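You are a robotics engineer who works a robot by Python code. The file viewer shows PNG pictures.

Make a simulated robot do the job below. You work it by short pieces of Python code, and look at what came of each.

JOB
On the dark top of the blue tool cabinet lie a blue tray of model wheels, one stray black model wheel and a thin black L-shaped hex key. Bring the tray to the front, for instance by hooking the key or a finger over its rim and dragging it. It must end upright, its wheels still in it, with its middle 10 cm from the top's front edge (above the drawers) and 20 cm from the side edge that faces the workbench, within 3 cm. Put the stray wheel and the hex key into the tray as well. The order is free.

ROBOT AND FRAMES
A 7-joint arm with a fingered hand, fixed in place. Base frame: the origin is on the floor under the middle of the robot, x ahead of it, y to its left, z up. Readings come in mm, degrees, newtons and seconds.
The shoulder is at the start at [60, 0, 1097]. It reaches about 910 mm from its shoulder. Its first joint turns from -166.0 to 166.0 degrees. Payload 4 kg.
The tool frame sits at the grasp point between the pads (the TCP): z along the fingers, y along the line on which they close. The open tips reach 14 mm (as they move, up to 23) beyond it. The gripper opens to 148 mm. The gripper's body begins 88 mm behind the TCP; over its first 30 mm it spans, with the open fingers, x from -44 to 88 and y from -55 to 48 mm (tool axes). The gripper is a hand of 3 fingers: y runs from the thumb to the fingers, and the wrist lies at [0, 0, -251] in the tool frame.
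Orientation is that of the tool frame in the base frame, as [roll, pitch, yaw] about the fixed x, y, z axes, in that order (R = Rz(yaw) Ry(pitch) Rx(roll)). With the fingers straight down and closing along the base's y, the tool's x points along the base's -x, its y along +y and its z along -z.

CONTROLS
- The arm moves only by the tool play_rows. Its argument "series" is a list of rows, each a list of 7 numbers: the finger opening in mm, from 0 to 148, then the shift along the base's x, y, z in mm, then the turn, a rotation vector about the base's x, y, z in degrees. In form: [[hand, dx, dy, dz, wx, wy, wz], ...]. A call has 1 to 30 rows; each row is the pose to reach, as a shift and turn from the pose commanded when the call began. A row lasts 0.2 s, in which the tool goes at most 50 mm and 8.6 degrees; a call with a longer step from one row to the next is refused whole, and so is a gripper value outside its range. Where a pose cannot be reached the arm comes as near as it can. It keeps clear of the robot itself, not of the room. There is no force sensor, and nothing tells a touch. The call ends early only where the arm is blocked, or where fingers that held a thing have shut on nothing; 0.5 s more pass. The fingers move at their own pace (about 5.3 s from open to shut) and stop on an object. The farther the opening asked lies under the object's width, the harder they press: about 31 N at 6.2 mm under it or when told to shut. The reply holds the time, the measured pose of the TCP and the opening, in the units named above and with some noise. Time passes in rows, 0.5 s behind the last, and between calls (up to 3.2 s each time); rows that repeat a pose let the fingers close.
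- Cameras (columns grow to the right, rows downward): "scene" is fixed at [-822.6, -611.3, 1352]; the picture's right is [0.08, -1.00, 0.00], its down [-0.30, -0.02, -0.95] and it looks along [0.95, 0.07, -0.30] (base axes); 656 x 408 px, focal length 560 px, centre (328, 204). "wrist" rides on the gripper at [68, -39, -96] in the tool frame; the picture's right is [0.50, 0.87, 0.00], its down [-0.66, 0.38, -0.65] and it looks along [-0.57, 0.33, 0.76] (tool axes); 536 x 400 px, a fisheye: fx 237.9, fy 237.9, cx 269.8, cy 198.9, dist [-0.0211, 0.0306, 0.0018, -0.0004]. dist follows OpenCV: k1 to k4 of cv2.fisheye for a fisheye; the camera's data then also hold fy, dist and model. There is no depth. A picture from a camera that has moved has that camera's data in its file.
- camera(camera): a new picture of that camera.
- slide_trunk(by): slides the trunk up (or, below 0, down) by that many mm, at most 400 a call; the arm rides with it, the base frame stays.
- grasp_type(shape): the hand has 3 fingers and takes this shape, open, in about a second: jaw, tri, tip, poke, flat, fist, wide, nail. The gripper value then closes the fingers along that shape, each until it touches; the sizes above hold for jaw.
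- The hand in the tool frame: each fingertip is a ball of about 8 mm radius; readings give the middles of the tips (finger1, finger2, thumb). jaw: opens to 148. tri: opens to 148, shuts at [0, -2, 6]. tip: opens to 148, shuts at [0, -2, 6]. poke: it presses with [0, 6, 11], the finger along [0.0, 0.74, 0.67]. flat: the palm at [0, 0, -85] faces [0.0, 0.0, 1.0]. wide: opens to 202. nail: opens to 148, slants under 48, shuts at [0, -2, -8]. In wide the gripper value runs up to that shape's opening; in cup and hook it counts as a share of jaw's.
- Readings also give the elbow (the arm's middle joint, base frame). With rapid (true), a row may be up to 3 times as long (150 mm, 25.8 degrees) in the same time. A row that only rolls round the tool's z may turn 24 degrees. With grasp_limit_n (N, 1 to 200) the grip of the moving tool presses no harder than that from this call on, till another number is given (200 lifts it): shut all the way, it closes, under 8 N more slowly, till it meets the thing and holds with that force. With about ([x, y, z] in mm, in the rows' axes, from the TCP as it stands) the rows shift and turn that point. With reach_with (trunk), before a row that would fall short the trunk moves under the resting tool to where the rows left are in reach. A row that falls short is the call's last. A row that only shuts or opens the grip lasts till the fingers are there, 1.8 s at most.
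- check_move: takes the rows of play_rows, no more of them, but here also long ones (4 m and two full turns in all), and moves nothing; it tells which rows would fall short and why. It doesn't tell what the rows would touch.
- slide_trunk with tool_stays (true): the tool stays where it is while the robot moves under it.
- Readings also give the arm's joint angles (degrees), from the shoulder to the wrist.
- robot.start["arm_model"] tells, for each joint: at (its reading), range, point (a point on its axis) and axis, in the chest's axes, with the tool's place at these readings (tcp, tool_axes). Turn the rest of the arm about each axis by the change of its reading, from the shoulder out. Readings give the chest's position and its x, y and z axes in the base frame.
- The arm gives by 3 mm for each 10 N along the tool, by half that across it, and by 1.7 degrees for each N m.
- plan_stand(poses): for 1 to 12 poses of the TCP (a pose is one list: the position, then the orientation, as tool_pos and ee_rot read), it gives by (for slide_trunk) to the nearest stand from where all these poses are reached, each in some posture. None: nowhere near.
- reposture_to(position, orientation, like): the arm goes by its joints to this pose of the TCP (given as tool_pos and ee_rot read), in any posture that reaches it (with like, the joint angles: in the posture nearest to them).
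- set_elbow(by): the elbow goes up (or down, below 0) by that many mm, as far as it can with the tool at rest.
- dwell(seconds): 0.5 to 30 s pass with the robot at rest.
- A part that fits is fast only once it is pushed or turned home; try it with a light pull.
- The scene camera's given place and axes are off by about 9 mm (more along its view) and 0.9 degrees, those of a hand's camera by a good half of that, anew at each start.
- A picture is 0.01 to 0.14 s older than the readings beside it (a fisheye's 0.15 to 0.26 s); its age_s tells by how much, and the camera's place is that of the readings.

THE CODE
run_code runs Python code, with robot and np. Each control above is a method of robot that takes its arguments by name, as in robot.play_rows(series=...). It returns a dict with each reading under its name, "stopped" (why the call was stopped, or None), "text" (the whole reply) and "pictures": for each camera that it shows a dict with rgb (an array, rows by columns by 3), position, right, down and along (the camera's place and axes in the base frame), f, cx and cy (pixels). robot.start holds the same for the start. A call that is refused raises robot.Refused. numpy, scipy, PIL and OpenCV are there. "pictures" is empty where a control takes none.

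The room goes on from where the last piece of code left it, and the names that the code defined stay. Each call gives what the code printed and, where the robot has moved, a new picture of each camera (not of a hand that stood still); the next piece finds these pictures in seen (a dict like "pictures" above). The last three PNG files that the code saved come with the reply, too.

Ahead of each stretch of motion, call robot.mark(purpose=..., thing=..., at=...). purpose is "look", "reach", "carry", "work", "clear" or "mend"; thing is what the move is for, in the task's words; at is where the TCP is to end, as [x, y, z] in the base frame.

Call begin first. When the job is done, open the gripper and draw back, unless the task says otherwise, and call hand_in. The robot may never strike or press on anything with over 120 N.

Request:
begin()

```text
The code runs in /workdir/runs/start0.
time_s: 0.0
tool_pos: [404.4, -234.8, 1274.2]
ee_rot: [-180.0, 0.0, -179.9]
finger_gap: 148.2
shape: jaw
fingertips: [[70.8, 40.7, 5.5], [-71.6, 41.3, 5.6], [-0.5, -81.9, 5.9]]
joint angles: [27.2, 12.9, -9.6, 64.3, 2.1, 103.0, -126.1]
elbow: [152.9, -54.3, 1415.1]
trunk travel left (down, up): [-532.0, 58.0]
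chest position: [0.9, -0.1, 1097.2]
chest axes: [[1.0, 0.0004, 0.0], [-0.0004, 1.0, 0.0], [0.0, 0.0, 1.0]]
at 0 s; pictures: scene, wrist
```

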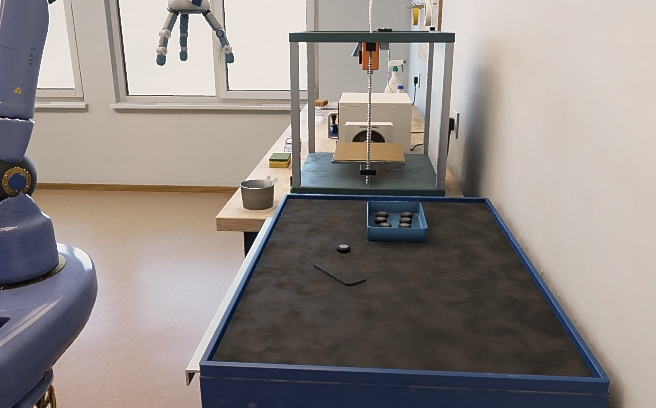

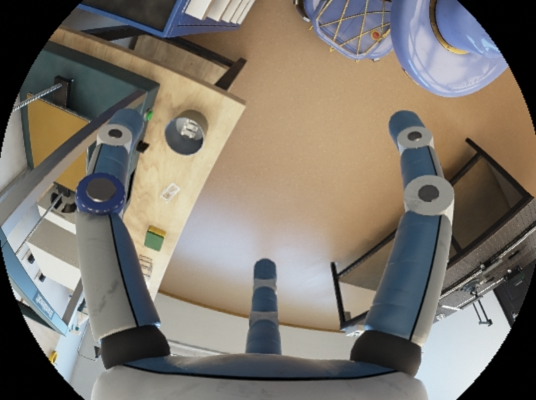

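```python
from PIL import Image
import cv2, json
s=robot.start
print({k:(v if k!='pictures' else None) for k,v in s.items()})
for c,p in s['pictures'].items():
    print(c,{k:v for k,v in p.items() if k!='rgb'})
im=Image.fromarray(s['pictures']['scene']['rgb'])
im.resize((1640,1020),Image.LANCZOS).save('a.png')
im.crop((270,180,510,310)).resize((1680,910),Image.LANCZOS).save('b.png')
Image.fromarray(s['pictures']['wrist']['rgb']).resize((1340,1000),Image.LANCZOS).save('c.png')
```

```text
{'stopped': None, 'text': 'time_s: 0.0\ntool_pos: [404.4, -234.8, 1274.2]\nee_rot: [-180.0, 0.0, -179.9]\nfinger_gap: 148.2\nshape: jaw\nfingertips: [[70.8, 40.7, 5.5], [-71.6, 41.3, 5.6], [-0.5, -81.9, 5.9]]\njoint angles: [27.2, 12.9, -9.6, 64.3, 2.1, 103.0, -126.1]\nelbow: [152.9, -54.3, 1415.1]\ntrunk travel left (down, up): [-532.0, 58.0]\nchest position: [0.9, -0.1, 1097.2]\nchest axes: [[1.0, 0.0004, 0.0], [-0.0004, 1.0, 0.0], [0.0, 0.0, 1.0]]', 'time_s': 0.0, 'tool_pos': [404.4, -234.8, 1274.2], 'ee_rot': [-180.0, 0.0, -179.9], 'finger_gap': 148.2, 'shape': 'jaw', 'fingertips': [[70.8, 40.7, 5.5], [-71.6, 41.3, 5.6], [-0.5, -81.9, 5.9]], 'joint angles': [27.2, 12.9, -9.6, 64.3, 2.1, 103.0, -126.1], 'elbow': [152.9, -54.3, 1415.1], 'trunk travel left (down, up)': [-532.0, 58.0], 'chest position': [0.9, -0.1, 1097.2], 'chest axes': [[1.0, 0.0004, 0.0], [-0.0004, 1.0, 0.0], [0.0, 0.0, 1.0]], 'pictures': None, 'arm_model': {'at': [27.2, 12.88, -9.58, 64.31, 2.15, 102.97, -126.11], 'range': [[-164.0, 164.0], [-84.0, 118.0], [-147.0, 147.0], [2.0, 147.0], [-164.0, 164.0], [-115.0, 115.0], [-172.0, 172.0]], 'point': [[60.0, 0.0, -161.7], [60.0, 0.0, 0.2], [80.0, -10.3, 98.6], [155.1, -55.8, 320.3], [230.9, -109.2, 379.1], [404.1, -235.3, 428.4], [404.1, -235.3, 358.4]], 'axis': [[0.0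, 0.0, -1.0], [0.4571, 0.8894, 0.0], [0.1983, -0.1019, 0.9748], [0.595, 0.8029, -0.0371], [0.7879, -0.5735, 0.2244], [0.5886, 0.8084, -0.0006], [-0.0003, -0.0005, -1.0]], 'slides': [False, False, False, False, False, False, False], 'tcp': [404.1, -235.4, 177.8], 'tool_axes': [[-1.0, -0.0009, 0.0003], [-0.0009, 1.0, -0.0005], [-0.0003, -0.0005, -1.0]]}}
scene {'position': array([-822.6, -611.3, 1352. ]), 'right': array([ 0.078, -0.997,  0.   ]), 'down': array([-0.3028, -0.0237, -0.9528]), 'along': array([ 0.9499,  0.0743, -0.3037]), 'f': 560.5, 'cx': 328.0, 'cy': 204.0, 'age_s': 0.084}
wrist {'position': array([ 335.3, -274. , 1371.7]), 'right': array([-5.011e-01,  8.654e-01, -6.000e-04]), 'down': array([0.6549, 0.3796, 0.6535]), 'along': array([ 0.5656,  0.3271, -0.757 ]), 'f': 237.9, 'cx': 269.8, 'cy': 198.9, 'fy': 237.9, 'dist': array([-0.0211,  0.0306,  0.0018, -0.0004]), 'model': 'fisheye', 'age_s': 0.194}
at 0 s; pictures: a.png, b.png, c.png
```

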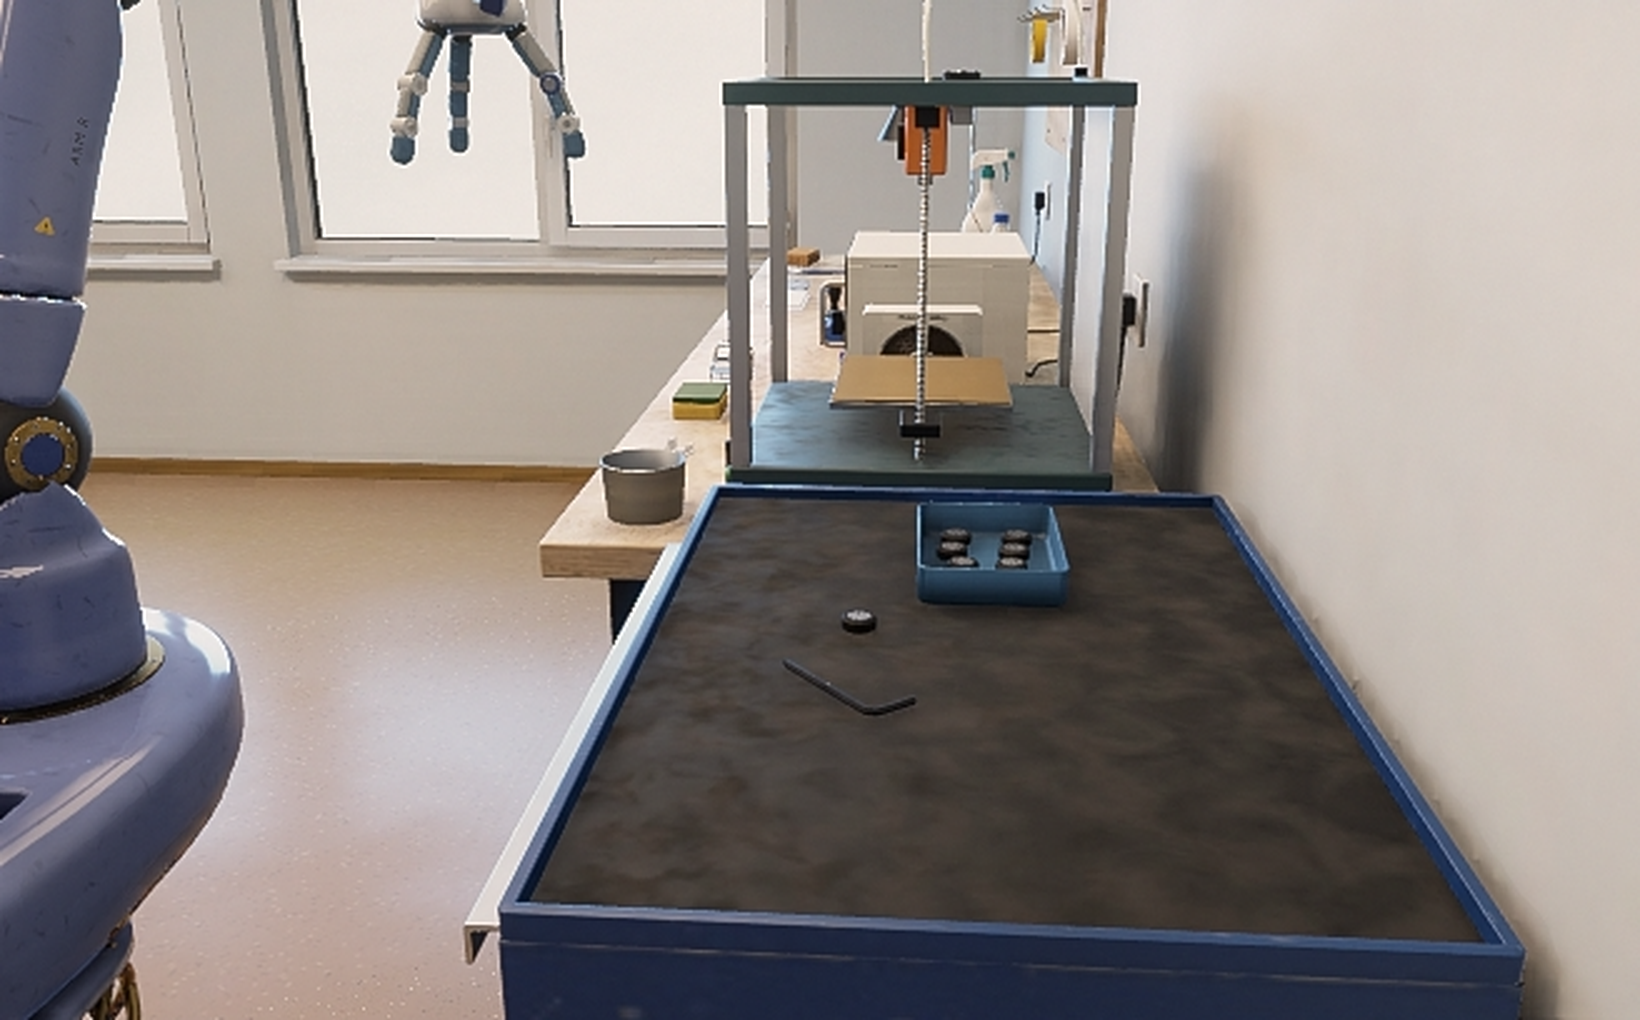

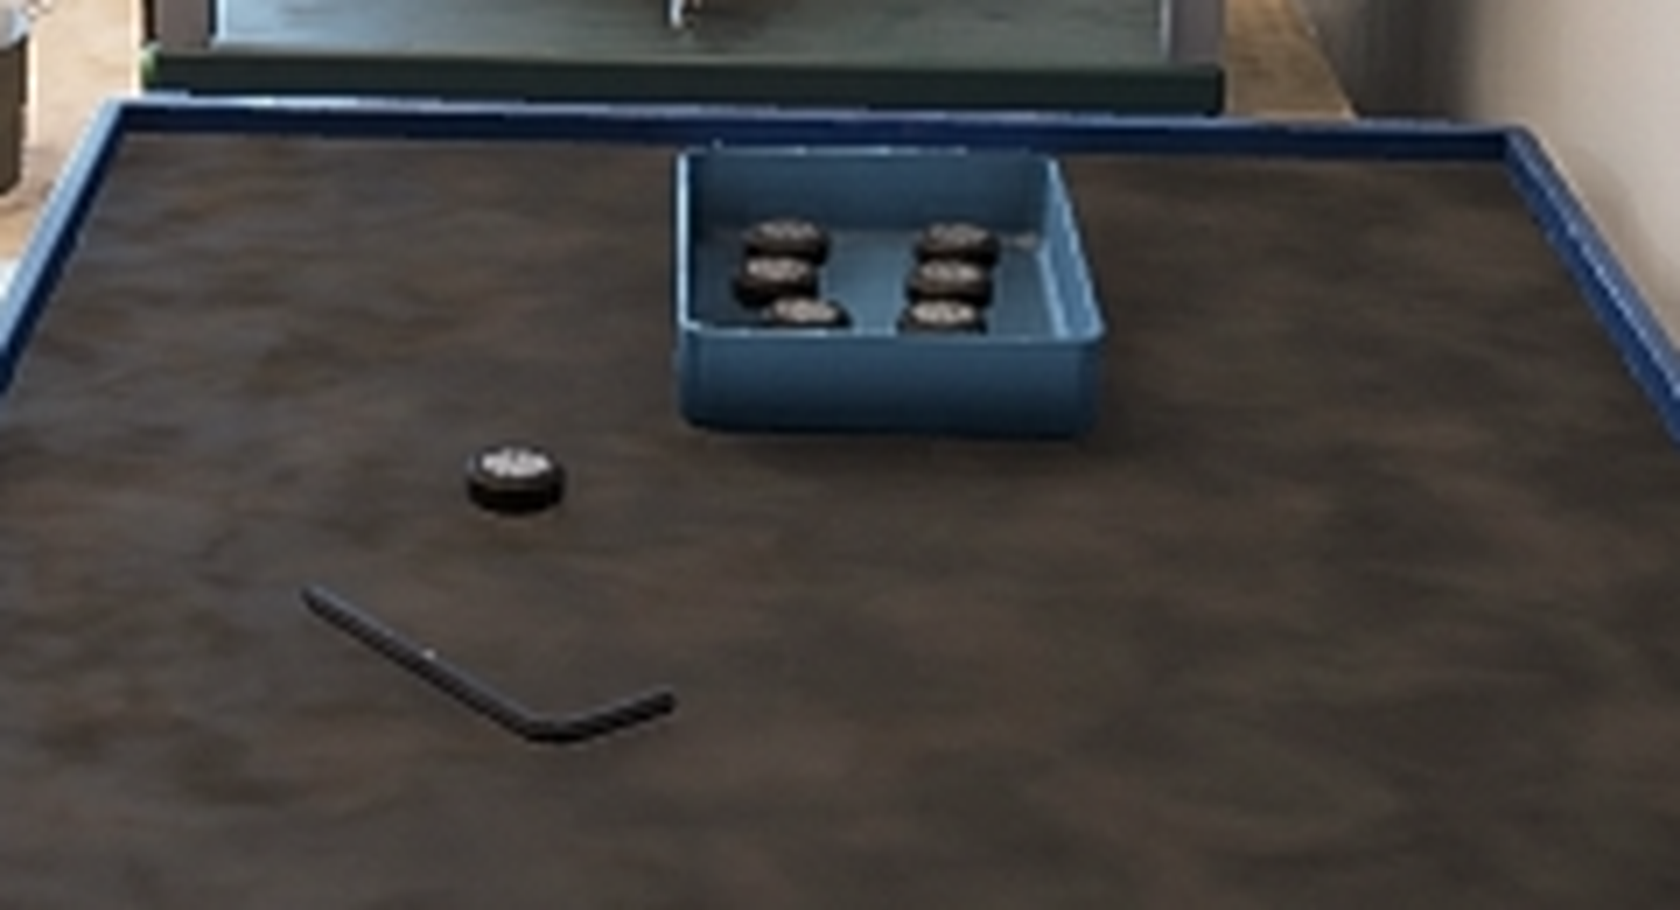

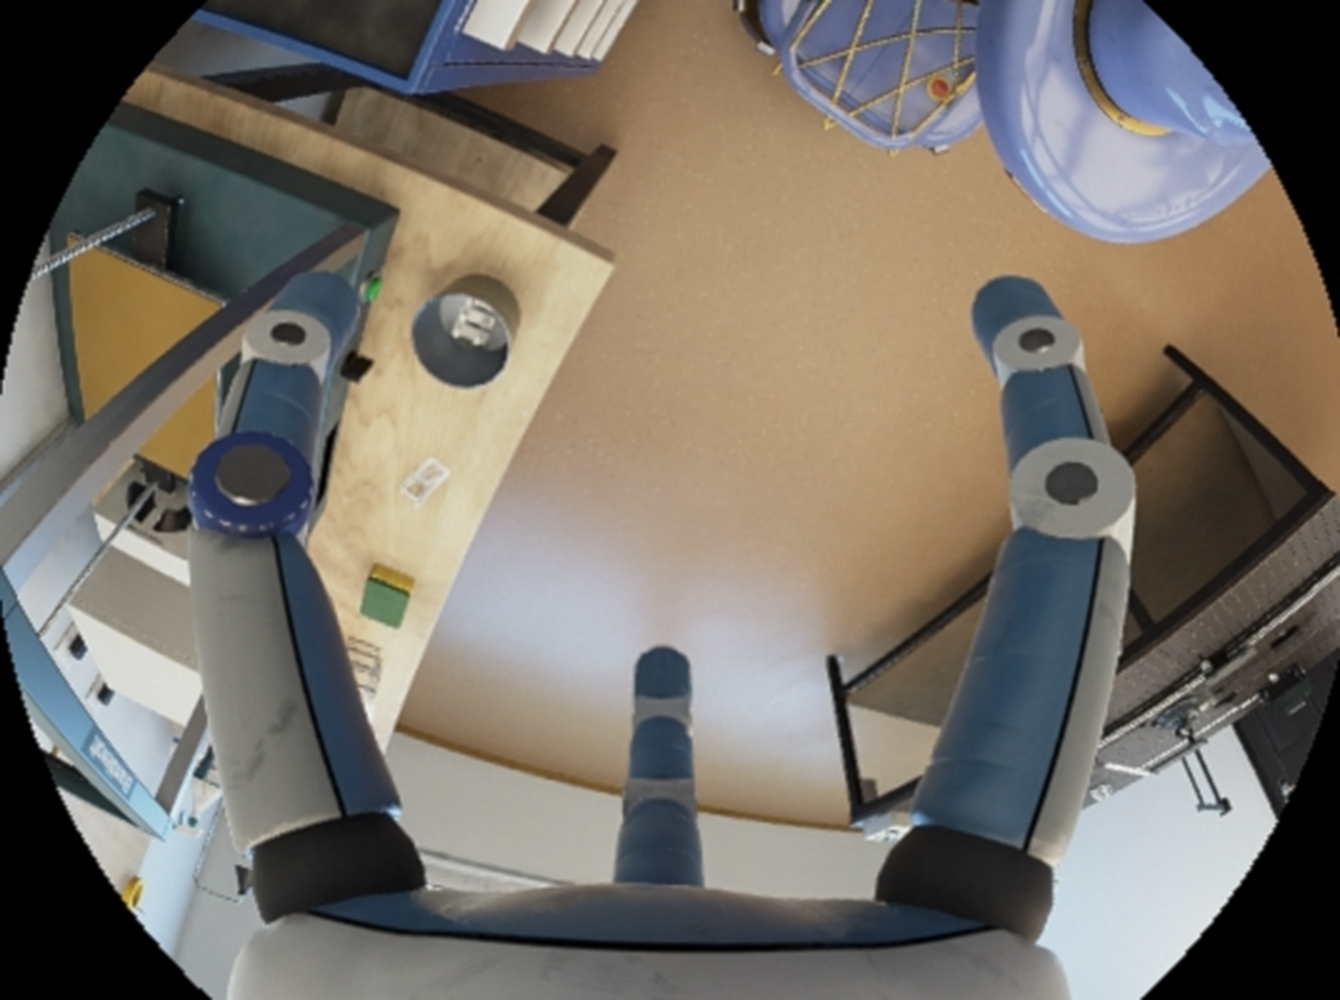

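```python
from scipy.spatial.transform import Rotation as Rot
def ray(p,u,v):
    if p.get('model')=='fisheye':
        K=np.array([[p['f'],0,p['cx']],[0,p['fy'],p['cy']],[0,0,1.]])
        x=(u-p['cx'])/p['f']; y=(v-p['cy'])/p['fy']
        td=np.hypot(x,y); t=td; k=p['dist']
        for i in range(30):
            t=td/(1+k[0]*t**2+k[1]*t**4+k[2]*t**6+k[3]*t**8)
        c=np.array([x/td*np.sin(t),y/td*np.sin(t),np.cos(t)]) if td>0 else np.array([0,0,1.])
    else:
        c=np.array([(u-p['cx'])/p['f'],(v-p['cy'])/p['f'],1.])
    d=c[0]*p['right']+c[1]*p['down']+c[2]*p['along']
    return np.array(p['position']),d/np.linalg.norm(d)
def proj(p,X):
    X=np.atleast_2d(np.array(X,float))-p['position']
    x=X@p['right'];y=X@p['down'];z=X@p['along']
    if p.get('model')=='fisheye':
        r=np.hypot(x,y)+1e-9;t=np.arctan2(r,z);k=p['dist']
        td=t*(1+k[0]*t**2+k[1]*t**4+k[2]*t**6+k[3]*t**8)
        return np.stack([p['cx']+p['f']*td*x/r,p['cy']+p['fy']*td*y/r],-1)
    return np.stack([p['cx']+p['f']*x/z,p['cy']+p['f']*y/z],-1)
def onz(p,u,v,z):
    o,d=ray(p,u,v); return o+d*(z-o[2])/d[2]
def tri(obs):
    A=np.zeros((3,3));b=np.zeros(3);R=[]
    for p,u,v in obs:
        o,d=ray(p,u,v);M=np.eye(3)-np.outer(d,d);A+=M;b+=M@o;R.append((o,M))
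    X=np.linalg.solve(A,b)
    return X,[np.linalg.norm(M@(X-o)) for o,M in R]
def crop(p,box,name,sc=8,gamma=1):
    a=p['rgb'].astype(float)/255
    a=(a**gamma*255).astype(np.uint8)
    Image.fromarray(a).crop(box).resize(((box[2]-box[0])*sc,(box[3]-box[1])*sc),Image.BICUBIC).save(name)
np.set_printoptions(precision=1,suppress=True)
S0=s['pictures']['scene'];W0=s['pictures']['wrist']
print(tri([(S0,285.5,193.5),(W0,412/2.5-.5,93/2.5-.5)]))
print('bench corner',tri([(S0,541/2.5-.5,545/2.5-.5),(W0,614/2.5-.5,265/2.5-.5)]))
print('cup',tri([(S0,643/2.5-.5,460/2.5-.5),(W0,461/2.5-.5,340/2.5-.5)]))
R0=Rot.from_euler('xyz',s['ee_rot'],degrees=True).as_matrix()
tips=np.array(s['fingertips'])@R0.T+s['tool_pos']
print(tips,(proj(S0,tips)+.5)*2.5,(proj(W0,tips)+.5)*2.5)
crop(S0,(140,0,260,80),'a.png',10)
crop(W0,(100,0,260,80),'b.png',8)
```

```text
(array([ 414.1, -418.8,  981.4]), [np.float64(3.5926980771953865), np.float64(3.592698077195453)])
bench corner (array([ 496. , -231.5,  888.5]), [np.float64(8.395582652465064), np.float64(8.395582652465105)])
cup (array([ 583.7, -319.4,  956.9]), [np.float64(6.899243595891491), np.float64(6.899243595891464)])
[[ 333.5 -194.2 1268.7]
 [ 475.9 -193.4 1268.6]
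 [ 405.  -316.7 1268.3]] [[426.  170.7]
 [478.6 159.7]
 [592.7 166. ]] [[1018.4  311.6]
 [ 673.8  672. ]
 [ 327.6  313.8]]
at 0 s; pictures: a.png, b.png
```

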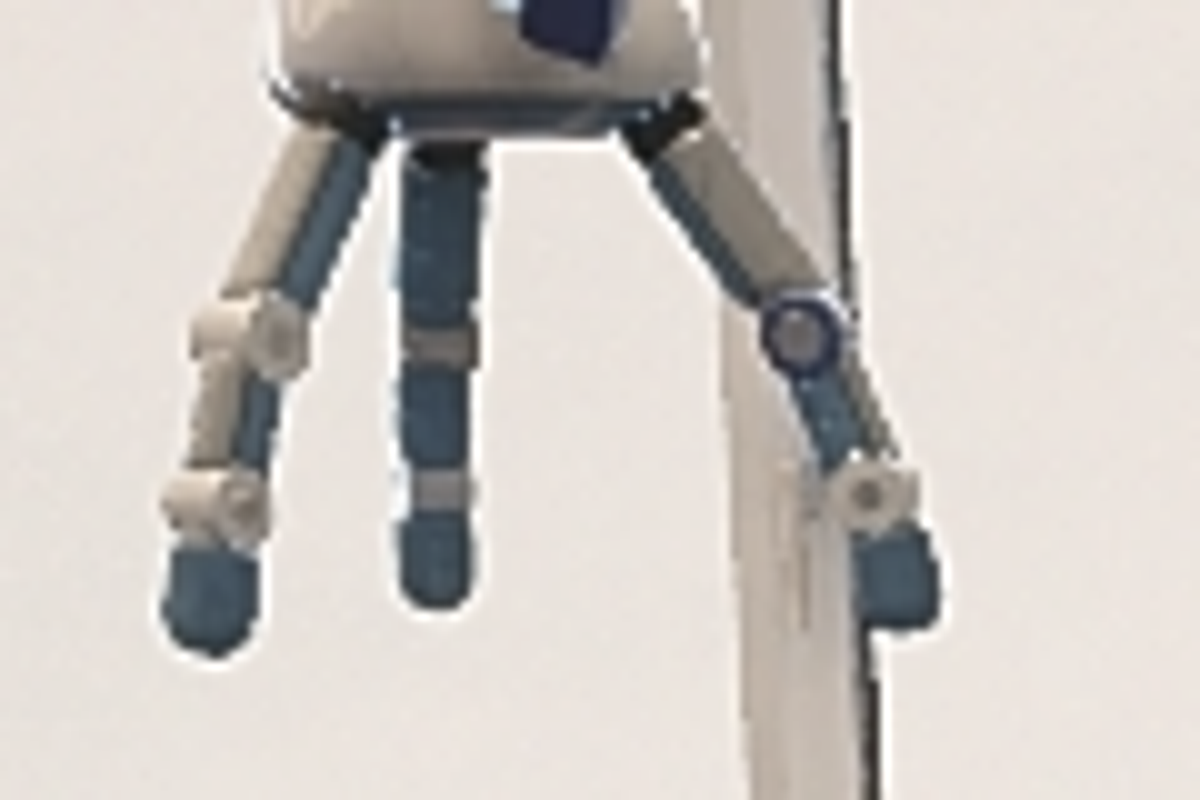

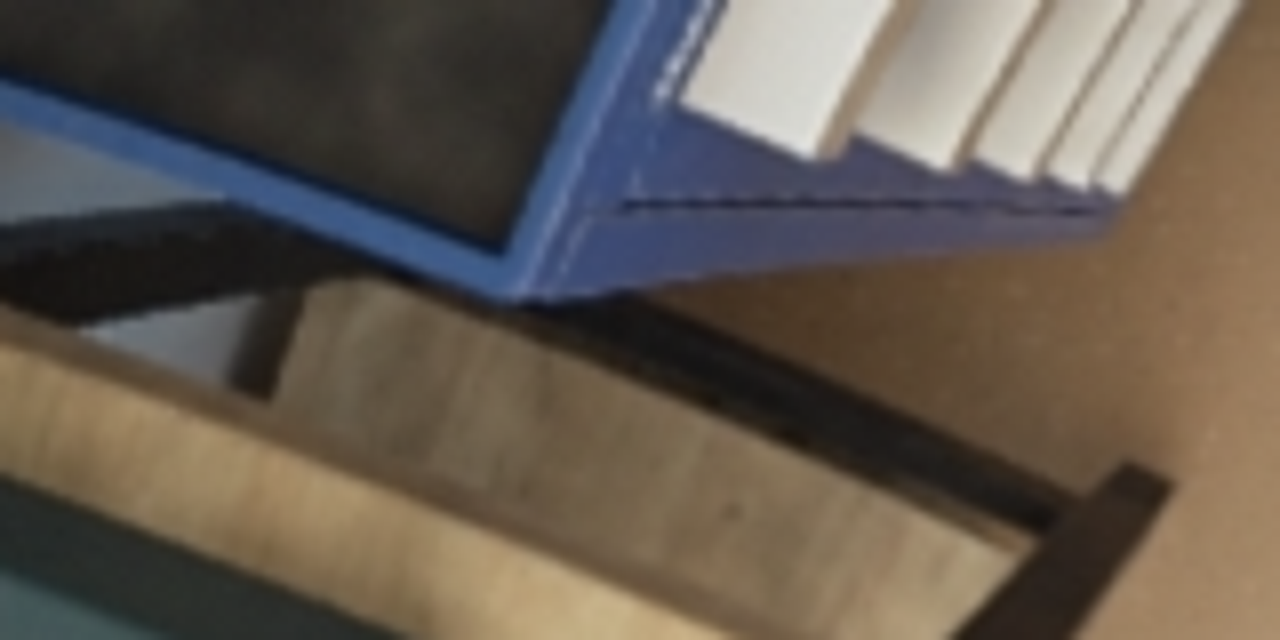

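```python
def avg(cam,n=6):
    ps=[robot.camera(camera=cam)['pictures'][cam] for i in range(n)]
    p=dict(ps[-1]); p['rgb']=np.mean([q['rgb'].astype(float) for q in ps],0).round().astype(np.uint8)
    for k in ['position','right','down','along']: p[k]=np.mean([q[k] for q in ps],0)
    return p
S0=avg('scene');W0=avg('wrist')
def mosaic(p,cs,name,h=16,sc=12,gamma=.7,cols=4):
    from PIL import ImageDraw
    a=((p['rgb']/255.)**gamma*255).astype(np.uint8); im=Image.fromarray(a)
    w=2*h*sc; rows=(len(cs)+cols-1)//cols
    M=Image.new('RGB',(w*min(cols,len(cs)),w*rows))
    for i,(u,v) in enumerate(cs):
        u0=int(round(u))-h;v0=int(round(v))-h
        t=im.crop((u0,v0,u0+2*h,v0+2*h)).resize((w,w),Image.BICUBIC); d=ImageDraw.Draw(t)
        x=(u-u0)*sc;y=(v-v0)*sc
        d.ellipse((x-2,y-2,x+2,y+2),fill='red'); d.text((3,3),f'{u:.1f},{v:.1f}',fill='yellow'); d.rectangle((0,0,w-1,w-1),outline='white')
        M.paste(t,((i%cols)*w,(i//cols)*w))
    M.save(name)
mosaic(S0,[(285.8,194),(488,198),(609.5,379),(200,362),(288,199),(484,203),(592,377),(211,361.5)],'a.png')
crop(S0,(300,190,440,295),'b.png',11,.7)
```

```text
at 0 s; pictures: a.png, b.png
```

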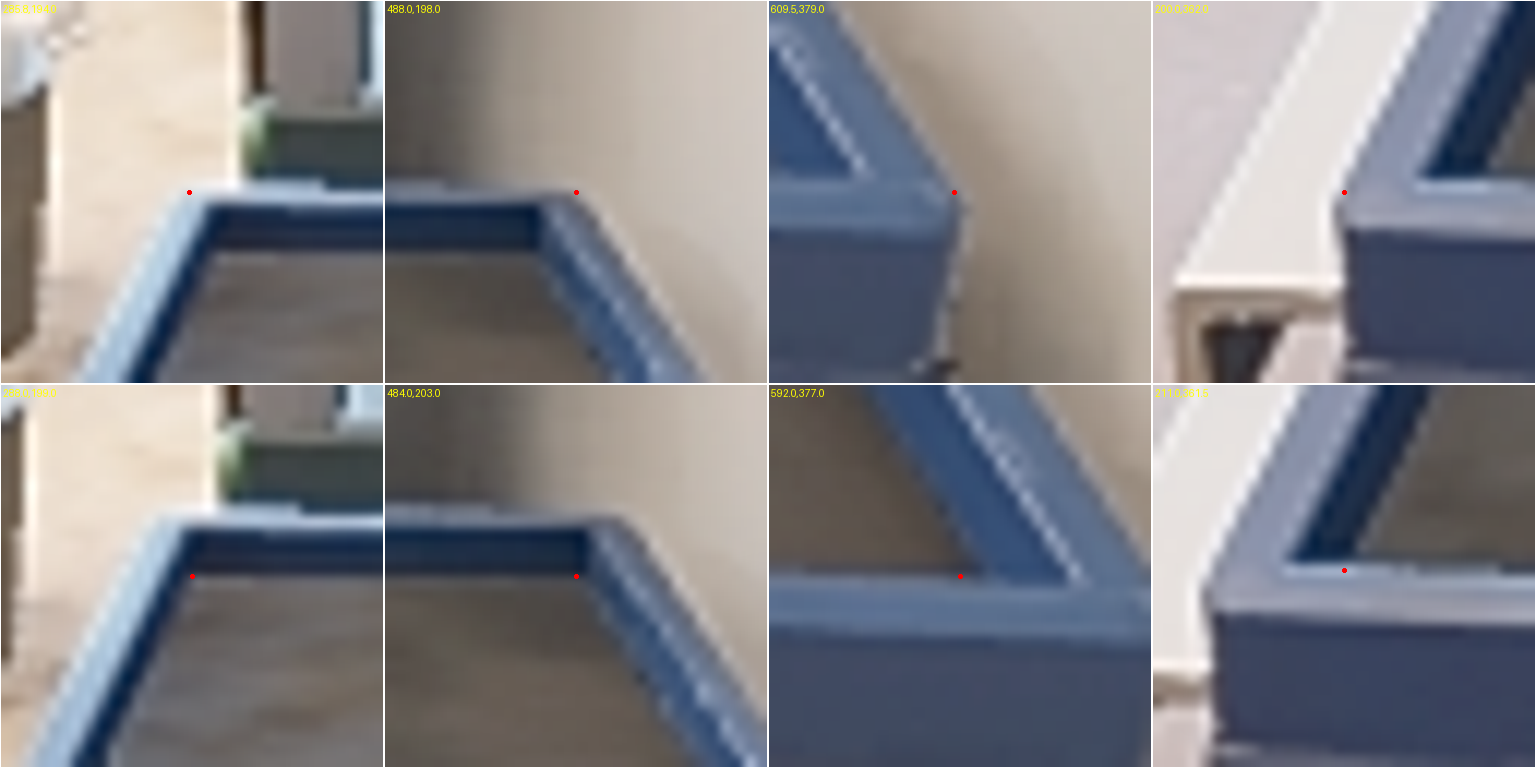

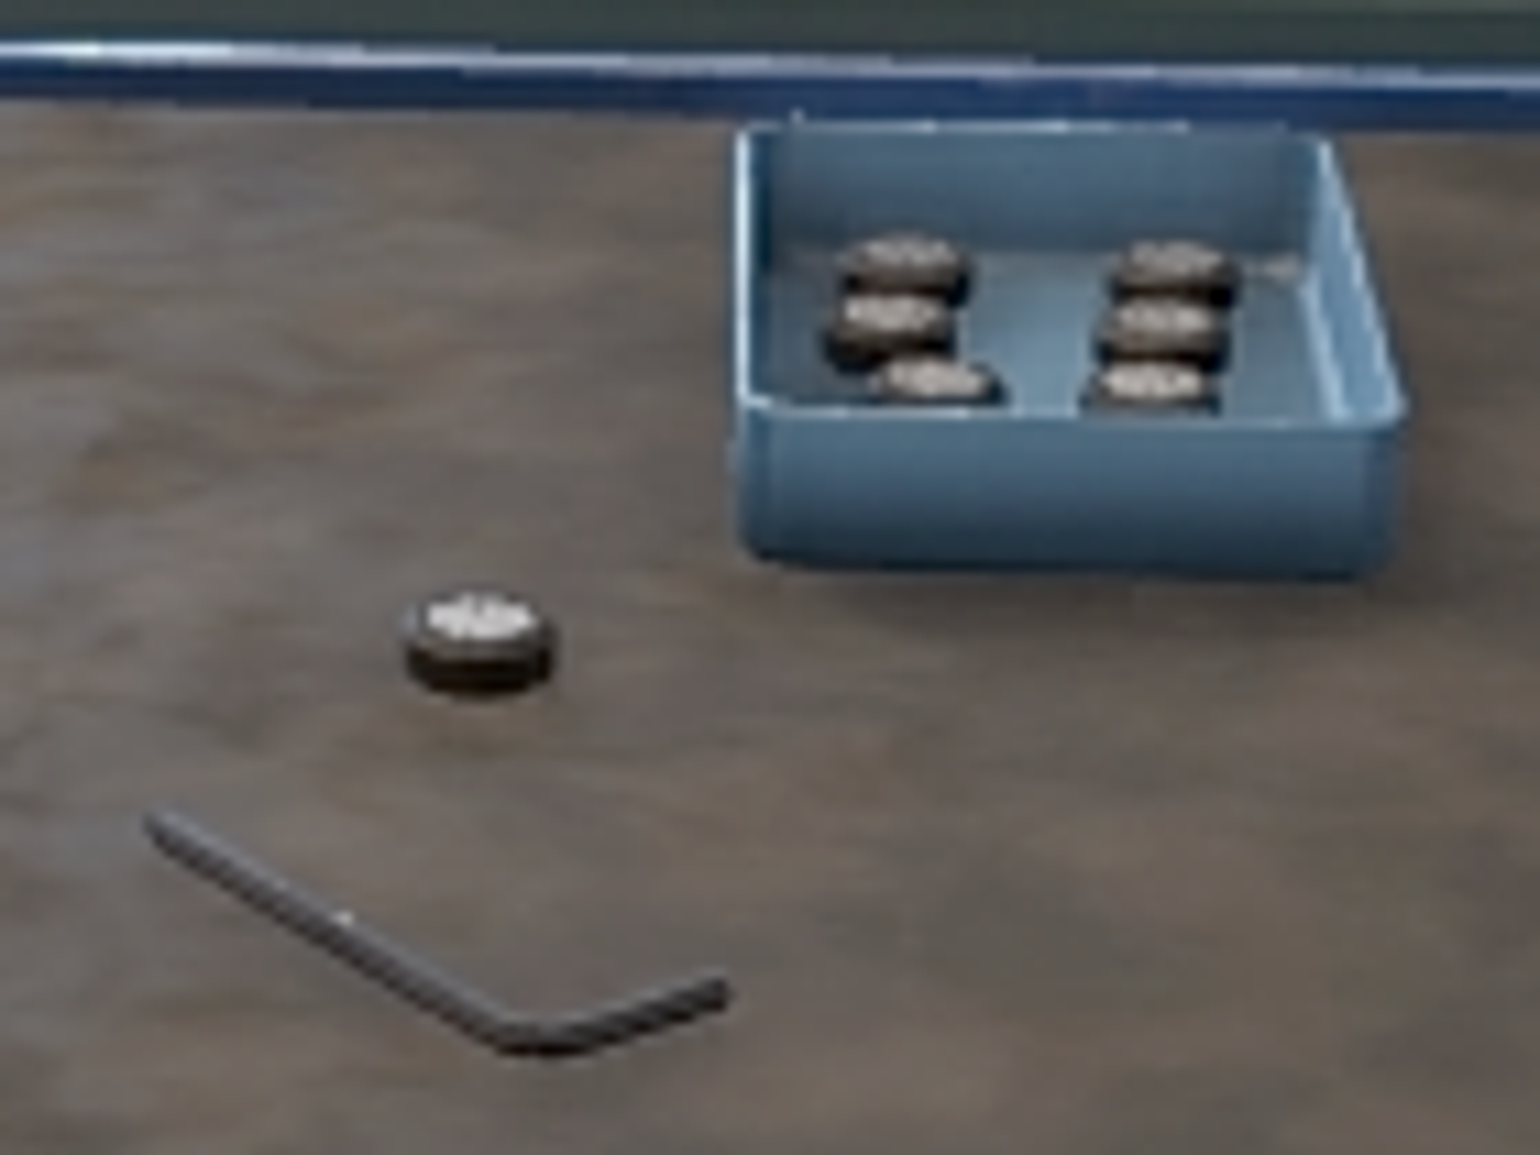

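```python
from scipy.optimize import least_squares
def corr(p,e):
    M=np.stack([p['right'],p['down'],p['along']],1)
    U,_,Vt=np.linalg.svd(M);M=U@Vt
    q=dict(p);q['position']=np.array(p['position'])+M@e[:3]
    M2=M@Rot.from_rotvec(np.radians(e[3:6])).as_matrix()
    q['right'],q['down'],q['along']=M2.T
    return q
def Rof(r): return Rot.from_euler('xyz',r['ee_rot'],degrees=True).as_matrix()
def tipsof(r): return np.array(r['fingertips'])@Rof(r).T+r['tool_pos']
known=[(S0,tips[0],161.2,61.3,.7),(S0,tips[1],183.6,57.2,.7),(S0,tips[2],229.8,59.1,.7),
       (W0,tips[0],1010/2.5,314/2.5,3),(W0,tips[1],662/2.5,673/2.5,2),(W0,tips[2],322/2.5,308/2.5,3)]
obs=[(S0,'A',287.4,195.2,.5),(S0,'B',485.0,199.2,.5),(S0,'C',602.3,377.8,.5),(S0,'D',205.8,360.9,.5),(W0,'A',163.1,32.3,.7),
     (S0,'A0',287.6,199.0,.5),(S0,'B0',484.7,203.0,.5),
     (S0,'bench',541/2.5,545/2.5,1),(W0,'bench',614/2.5,265/2.5,1),(S0,'cup',643/2.5,460/2.5,1),(W0,'cup',461/2.5,340/2.5,1)]
free={'bench':[496,-231,888],'cup':[583,-319,956]}
def cab(c):
    x,y,z,a,L,Dp,h=c; a=np.radians(a); ex=np.array([np.cos(a),np.sin(a),0]);ey=np.array([-np.sin(a),np.cos(a),0]);A=np.array([x,y,z])
    P={'A':A,'B':A-Dp*ey,'C':A-Dp*ey-L*ex,'D':A-L*ex}
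    for k in 'ABCD':P[k+'0']=P[k]-[0,0,h]
    return P
def BA(verbose=True):
    global eS,eW,PT,cb
    names=list(free)
    def un(x):
        P=cab(x[12:19])
        for i,n in enumerate(names):P[n]=x[19+3*i:22+3*i]
        return x[:6],x[6:12],P
    def res(x):
        a,b,P=un(x);r=list(a/[5,5,8,.55,.55,.55])+list(b/[3,3,4,.3,.3,.3])
        for p,X,u,v,sg in known:
            r+=list((proj(corr(p,b if 'model' in p else a),X)[0]-[u,v])/sg)
        for p,n,u,v,sg in obs:
            r+=list((proj(corr(p,b if 'model' in p else a),P[n])[0]-[u,v])/sg)
        return np.array(r)
    x0=np.r_[np.zeros(12),[400,-430,980,0,650,440,9],np.concatenate([free[n] for n in names])]
    o=least_squares(res,x0,loss='soft_l1',f_scale=2); eS,eW,PT=un(o.x);cb=o.x[12:19]
    sd=np.sqrt(np.diag(np.linalg.inv(o.jac.T@o.jac)))
    with np.printoptions(precision=2):
        print('eS',eS,'eW',eW);print('cab',cb,'sd',sd[12:19])
    for i,n in enumerate(names):print(n,PT[n],sd[19+3*i:22+3*i])
    if verbose:print(o.fun[12:].reshape(-1,2).T)
BA()
def C(p): return corr(p,eW if 'model' in p else eS)
zt=PT['A0'][2];Sc=C(S0)
f=lambda x,y:(300+x/11,190+y/11)
print('zt',zt,{k:PT[k] for k in 'ABCD'})
print('wheel',onz(Sc,*f(480,617),zt+10),onz(Sc,*f(402,640),zt+5),onz(Sc,*f(558,640),zt+5))
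print('key',[onz(Sc,*f(*q),zt+3) for q in [(152,820),(530,1055),(728,988)]])
print('tray bottom',[onz(Sc,*f(*q),zt) for q in [(742,565),(1395,582)]])
for h in (25,30,35):print('tray top',[onz(Sc,*f(*q),zt+h) for q in [(738,412),(1408,427),(1325,130),(738,120)]])
```

```text
eS [ 2.41  9.41 11.42 -0.08  0.45  0.16] eW [ 1.75 -0.02 -0.19  0.07 -0.01 -0.2 ]
cab [ 411.81 -433.46  965.69   -0.17  670.78  448.2     9.46] sd [2.63 1.67 2.81 0.23 5.44 3.8  1.19]
bench [ 503.6 -236.9  872.8] [4.  2.2 4.6]
cup [ 598.8 -326.2  937.2] [4.8 2.2 4.4]
[[ 1.  -0.1 -0.3  0.1  0.9 -0.2 -0.2  0.3 -0.3  0.2 -0.1 -0.4  0.2 -0.3
  -0.3 -0.1 -0.1]
 [-0.3  0.1  0.5 -0.3 -0.3  0.7 -0.5 -0.2 -0.1  0.4 -0.  -0.2  0.3  0.
  -0.1  0.  -0. ]]
zt 956.227726066972 {'A': array([ 411.8, -433.5,  965.7]), 'B': array([ 410.5, -881.7,  965.7]), 'C': array([-260.3, -879.7,  965.7]), 'D': array([-259. , -431.5,  965.7])}
wheel [ 106.9 -576.4  966.2] [ 108.5 -563.8  961.2] [ 110.2 -588.9  961.2]
key [array([  39.2, -529.8,  959.2]), array([ -36.8, -589.6,  959.2]), array([ -13.4, -617. ,  959.2])]
tray bottom [array([ 157.9, -618.5,  956.2]), array([ 157.7, -727.7,  956.2])]
tray top [array([ 164.6, -617.3,  981.2]), array([ 165. , -729.2,  981.2]), array([ 330.5, -729.7,  981.2]), array([ 329.1, -616.8,  981.2])]
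tray top [array([ 150.9, -617.3,  986.2]), array([ 151.4, -727.6,  986.2]), array([ 314.5, -728.1,  986.2]), array([ 313.2, -616.7,  986.2])]
tray top [array([ 137.3, -617.2,  991.2]), array([ 137.7, -726. ,  991.2]), array([ 298.5, -726.5,  991.2]), array([ 297.2, -616.7,  991.2])]
at 0 s; pictures: none, as the robot has not moved
```

```python
def Rdown(ay):
    a=np.radians(ay);y=np.array([np.cos(a),np.sin(a),0]);z=np.array([0,0,-1.]);return np.stack([np.cross(y,z),y,z],1)
rs=[robot.camera(camera='scene') for i in range(3)]
print(rs[0].keys())
cmdP=np.array([404.6,-235.1,1274.6]);cmdR=Rdown(90.05);cmdG=148.
def prof(n,a=.3):
    t=np.linspace(0,1,1001);v=np.minimum(1,np.minimum(t,1-t)/a);v=np.sin(v*np.pi/2)**1.5;c=np.cumsum(v);c/=c[-1]
    return np.interp(np.arange(1,n+1)/n,t,c)
def path(pts,rad=30):
    pts=[np.array(p,float) for p in pts];out=[pts[0]]
    for a,b,c in zip(pts,pts[1:],pts[2:]):
        la,lc=np.linalg.norm(a-b),np.linalg.norm(c-b)
        p0=b+(a-b)/la*min(rad,la*.5);p2=b+(c-b)/lc*min(rad,lc*.5)
        out+=[(1-t)**2*p0+2*t*(1-t)*b+t*t*p2 for t in np.linspace(0,1,15)]
    out.append(pts[-1]);out=np.array(out);L=np.r_[0,np.cumsum(np.linalg.norm(np.diff(out,axis=0),axis=1))]
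    return (lambda u:np.array([np.interp(u*L[-1],L,out[:,k]) for k in range(3)])),L[-1]
def mk(pts,R=None,g=None,n=10,rad=30,rspan=(0,1),a=.3):
    R=cmdR if R is None else R; g=cmdG if g is None else g
    fp,L=path([cmdP]+list(pts),rad);w=Rot.from_matrix(R@cmdR.T).as_rotvec(degrees=True);rows=[]
    for i,u in enumerate(prof(n,a)):
        ur=np.clip((u-rspan[0])/(rspan[1]-rspan[0]),0,1)
        rows.append([float(x) for x in np.r_[cmdG+(g-cmdG)*(i+1)/n,fp(u)-cmdP,w*ur]])
    return rows
def play(rows,**k):
    global cmdP,cmdR,cmdG,last
    last=robot.play_rows(series=rows,**k);e=np.array(rows[-1])
    cmdP=cmdP+e[1:4];cmdR=Rot.from_rotvec(e[4:],degrees=True).as_matrix()@cmdR;cmdG=e[0]
    print(last['text']);print('stopped',last['stopped'],'cmd',cmdP)
    return last
rows=mk([(150,-535,1150),(107,-576,1065)],Rdown(-30),40,n=22,rad=120,a=.25)
print(np.abs(np.diff(np.array(rows),axis=0)).max(0))
print(robot.check_move(series=rows)['text'])
eul=lambda R:list(Rot.from_matrix(R).as_euler('xyz',degrees=True))
print(robot.plan_stand(poses=[[107,-576,960]+eul(Rdown(-30)),[290,-672,965]+eul(Rdown(-30)),[233,-672,1040]+eul(Rdown(-30)),[217,-490,975]+eul(Rdown(-30)),[0,-560,958]+eul(Rdown(-52))])['text'])
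```

```text
dict_keys(['stopped', 'text', 'taken', 'pictures'])
[ 4.9 18.4 21.7 20.7  0.   0.   7. ]
every row is in reach
fingertips at the last pose, as now bent (base frame): [[178.0, -535.0, 1059.0], [106.0, -658.0, 1059.0], [35.0, -535.0, 1059.0]]
by: None
at 0 s; pictures: scene, wrist
```

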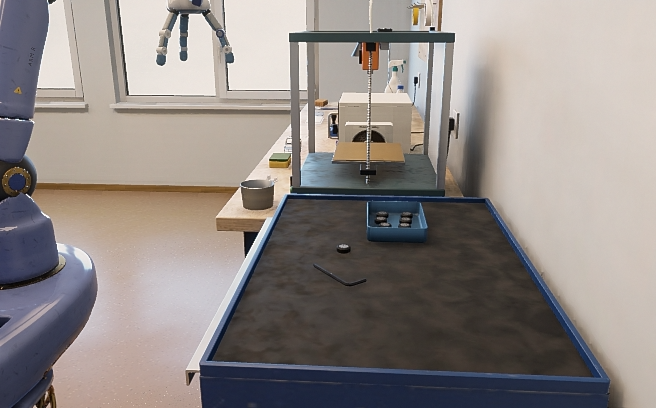

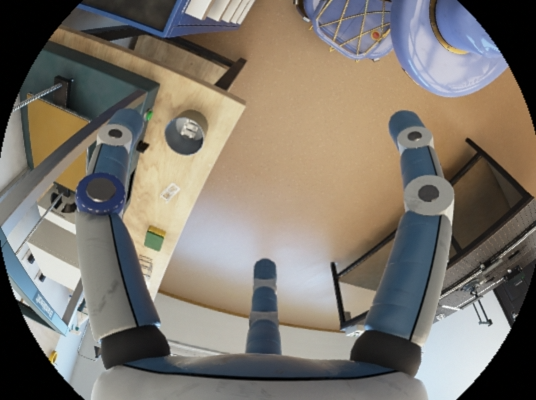

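```python
print('wheels',[onz(Sc,*f(*q),zt+12) for q in [(908,250),(888,312),(935,378),(1178,258),(1163,317),(1152,381)]])
def Rlean(ay,l,dirn=-90):
    a=np.radians(dirn);ax=np.cross([0,0,-1],[np.cos(a),np.sin(a),0])
    return Rot.from_rotvec(ax*l,degrees=True).as_matrix()@Rdown(ay)
def chk(poses):
    rows=[[40.]+[float(x) for x in np.r_[np.array(P)-cmdP,Rot.from_matrix(R@cmdR.T).as_rotvec(degrees=True)]] for P,R in poses]
    return robot.check_move(series=rows)['text']
for l in (0,10,15,20):
    print(l,chk([((107,-576,1000),Rdown(-30)),((215,-672,1010),Rlean(-30,l)),((215,-672,975),Rlean(-30,l))]))
for y in (-590,-610,-630):
    print(y,chk([((107,-576,1000),Rdown(-30)),((233,y,1010),Rdown(-30)),((233,y,985),Rdown(-30))]))
```

```text
wheels [array([ 291. , -649.1,  968.2]), array([ 255.1, -644.6,  968.2]), array([ 220. , -652.3,  968.2]), array([ 289.7, -699.5,  968.2]), array([ 255.8, -694.6,  968.2]), array([ 221.1, -690.6,  968.2])]
0 would fall short: row 2, 3 (row 2: the arm is stretched; short by 56.0 mm and 0.0 degrees; no clear posture reaches the last pose from here; it does with the tool turned by [-29.0, -8.0, 0.0] degrees about the base axes; with reach_with the robot looks for a place from which the rows are in reach)
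fingertips at the last pose, as now bent (base frame): [[286.0, -631.0, 969.0], [214.0, -754.0, 969.0], [143.0, -631.0, 969.0]]
10 every row is in reach
fingertips at the last pose, as now bent (base frame): [[285.0, -633.0, 962.0], [215.0, -754.0, 983.0], [143.0, -633.0, 962.0]]
15 every row is in reach
fingertips at the last pose, as now bent (base frame): [[286.0, -634.0, 958.0], [214.0, -753.0, 990.0], [143.0, -634.0, 958.0]]
20 every row is in reach
fingertips at the last pose, as now bent (base frame): [[286.0, -636.0, 955.0], [214.0, -751.0, 997.0], [143.0, -636.0, 955.0]]
-590 every row is in reach
fingertips at the last pose, as now bent (base frame): [[304.0, -549.0, 979.0], [232.0, -672.0, 979.0], [161.0, -549.0, 979.0]]
-610 every row is in reach
fingertips at the last pose, as now bent (base frame): [[304.0, -569.0, 979.0], [232.0, -692.0, 979.0], [161.0, -569.0, 979.0]]
-630 would fall short: row 2, 3 (row 2: the arm is stretched; short by 14.0 mm and 0.0 degrees; the last pose is in reach with the trunk moved by 50.0 mm; with reach_with the robot looks for a place from which the rows are in reach)
fingertips at the last pose, as now bent (base frame): [[304.0, -589.0, 979.0], [232.0, -712.0, 979.0], [161.0, -589.0, 979.0]]
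at 0 s; pictures: scene, wrist
```

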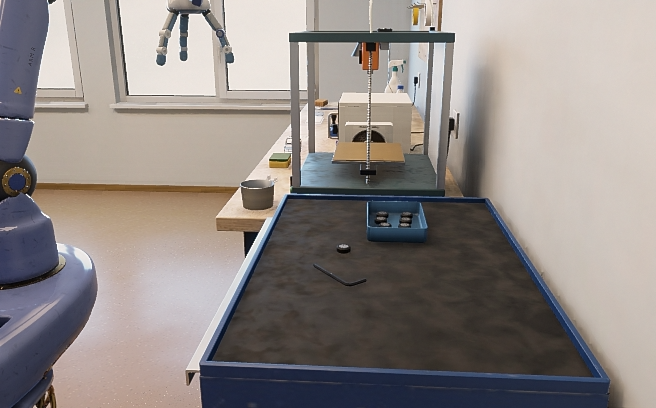

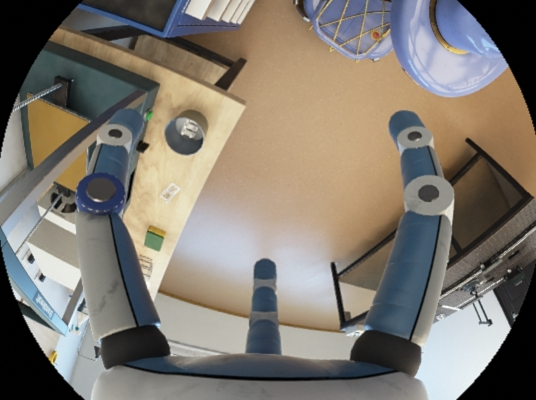

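```python
robot.mark(purpose="reach",thing="stray model wheel",at=[107,-576,962])
r=robot.grasp_type(shape='nail');print(r['text'])
rows=mk([(135,-548,1135),(107,-576,1055)],Rdown(-30),42,n=21,rad=120,a=.25)
r=play(rows)
r1=r;S1=avg('scene');W1=avg('wrist')
crop(W1,(0,0,536,400),'a.png',3,.7)
crop(S1,(280,120,450,300),'b.png',7,.7)
```

```text
time_s: 0.9
tool_pos: [404.3, -235.0, 1274.2]
ee_rot: [-180.0, 0.0, 180.0]
finger_gap: 148.2
shape: nail
fingertips: [[70.8, 40.7, 5.5], [-71.6, 41.3, 5.6], [-0.5, -81.9, 5.9]]
joint angles: [27.2, 12.9, -9.6, 64.3, 2.1, 103.0, -126.1]
elbow: [152.9, -54.3, 1415.1]
trunk travel left (down, up): [-532.0, 58.0]
chest position: [0.9, -0.1, 1097.2]
chest axes: [[1.0, 0.0, 0.0], [0.0, 1.0, 0.0], [0.0, 0.0, 1.0]]
time_s: 5.6
tool_pos: [105.8, -577.6, 1054.7]
ee_rot: [-180.0, 0.0, 60.0]
finger_gap: 38.2
shape: nail
fingertips: [[21.7, 12.2, -10.0], [-21.1, 11.9, -9.7], [0.2, -28.3, -7.5]]
joint angles: [68.8, 45.8, -35.1, 57.2, 24.5, 83.3, -67.9]
elbow: [131.6, -252.9, 1312.2]
joints allow a turn about the tool's z of: [250.0, -110.0]
trunk travel left (down, up): [-532.0, 58.0]
chest position: [0.9, -0.3, 1097.2]
chest axes: [[1.0, 0.0, 0.0], [0.0, 1.0, 0.0001], [0.0, -0.0001, 1.0]]
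stopped None cmd [ 107. -576. 1055.]
at 6 s; pictures: scene, wrist, a.png, b.png
```

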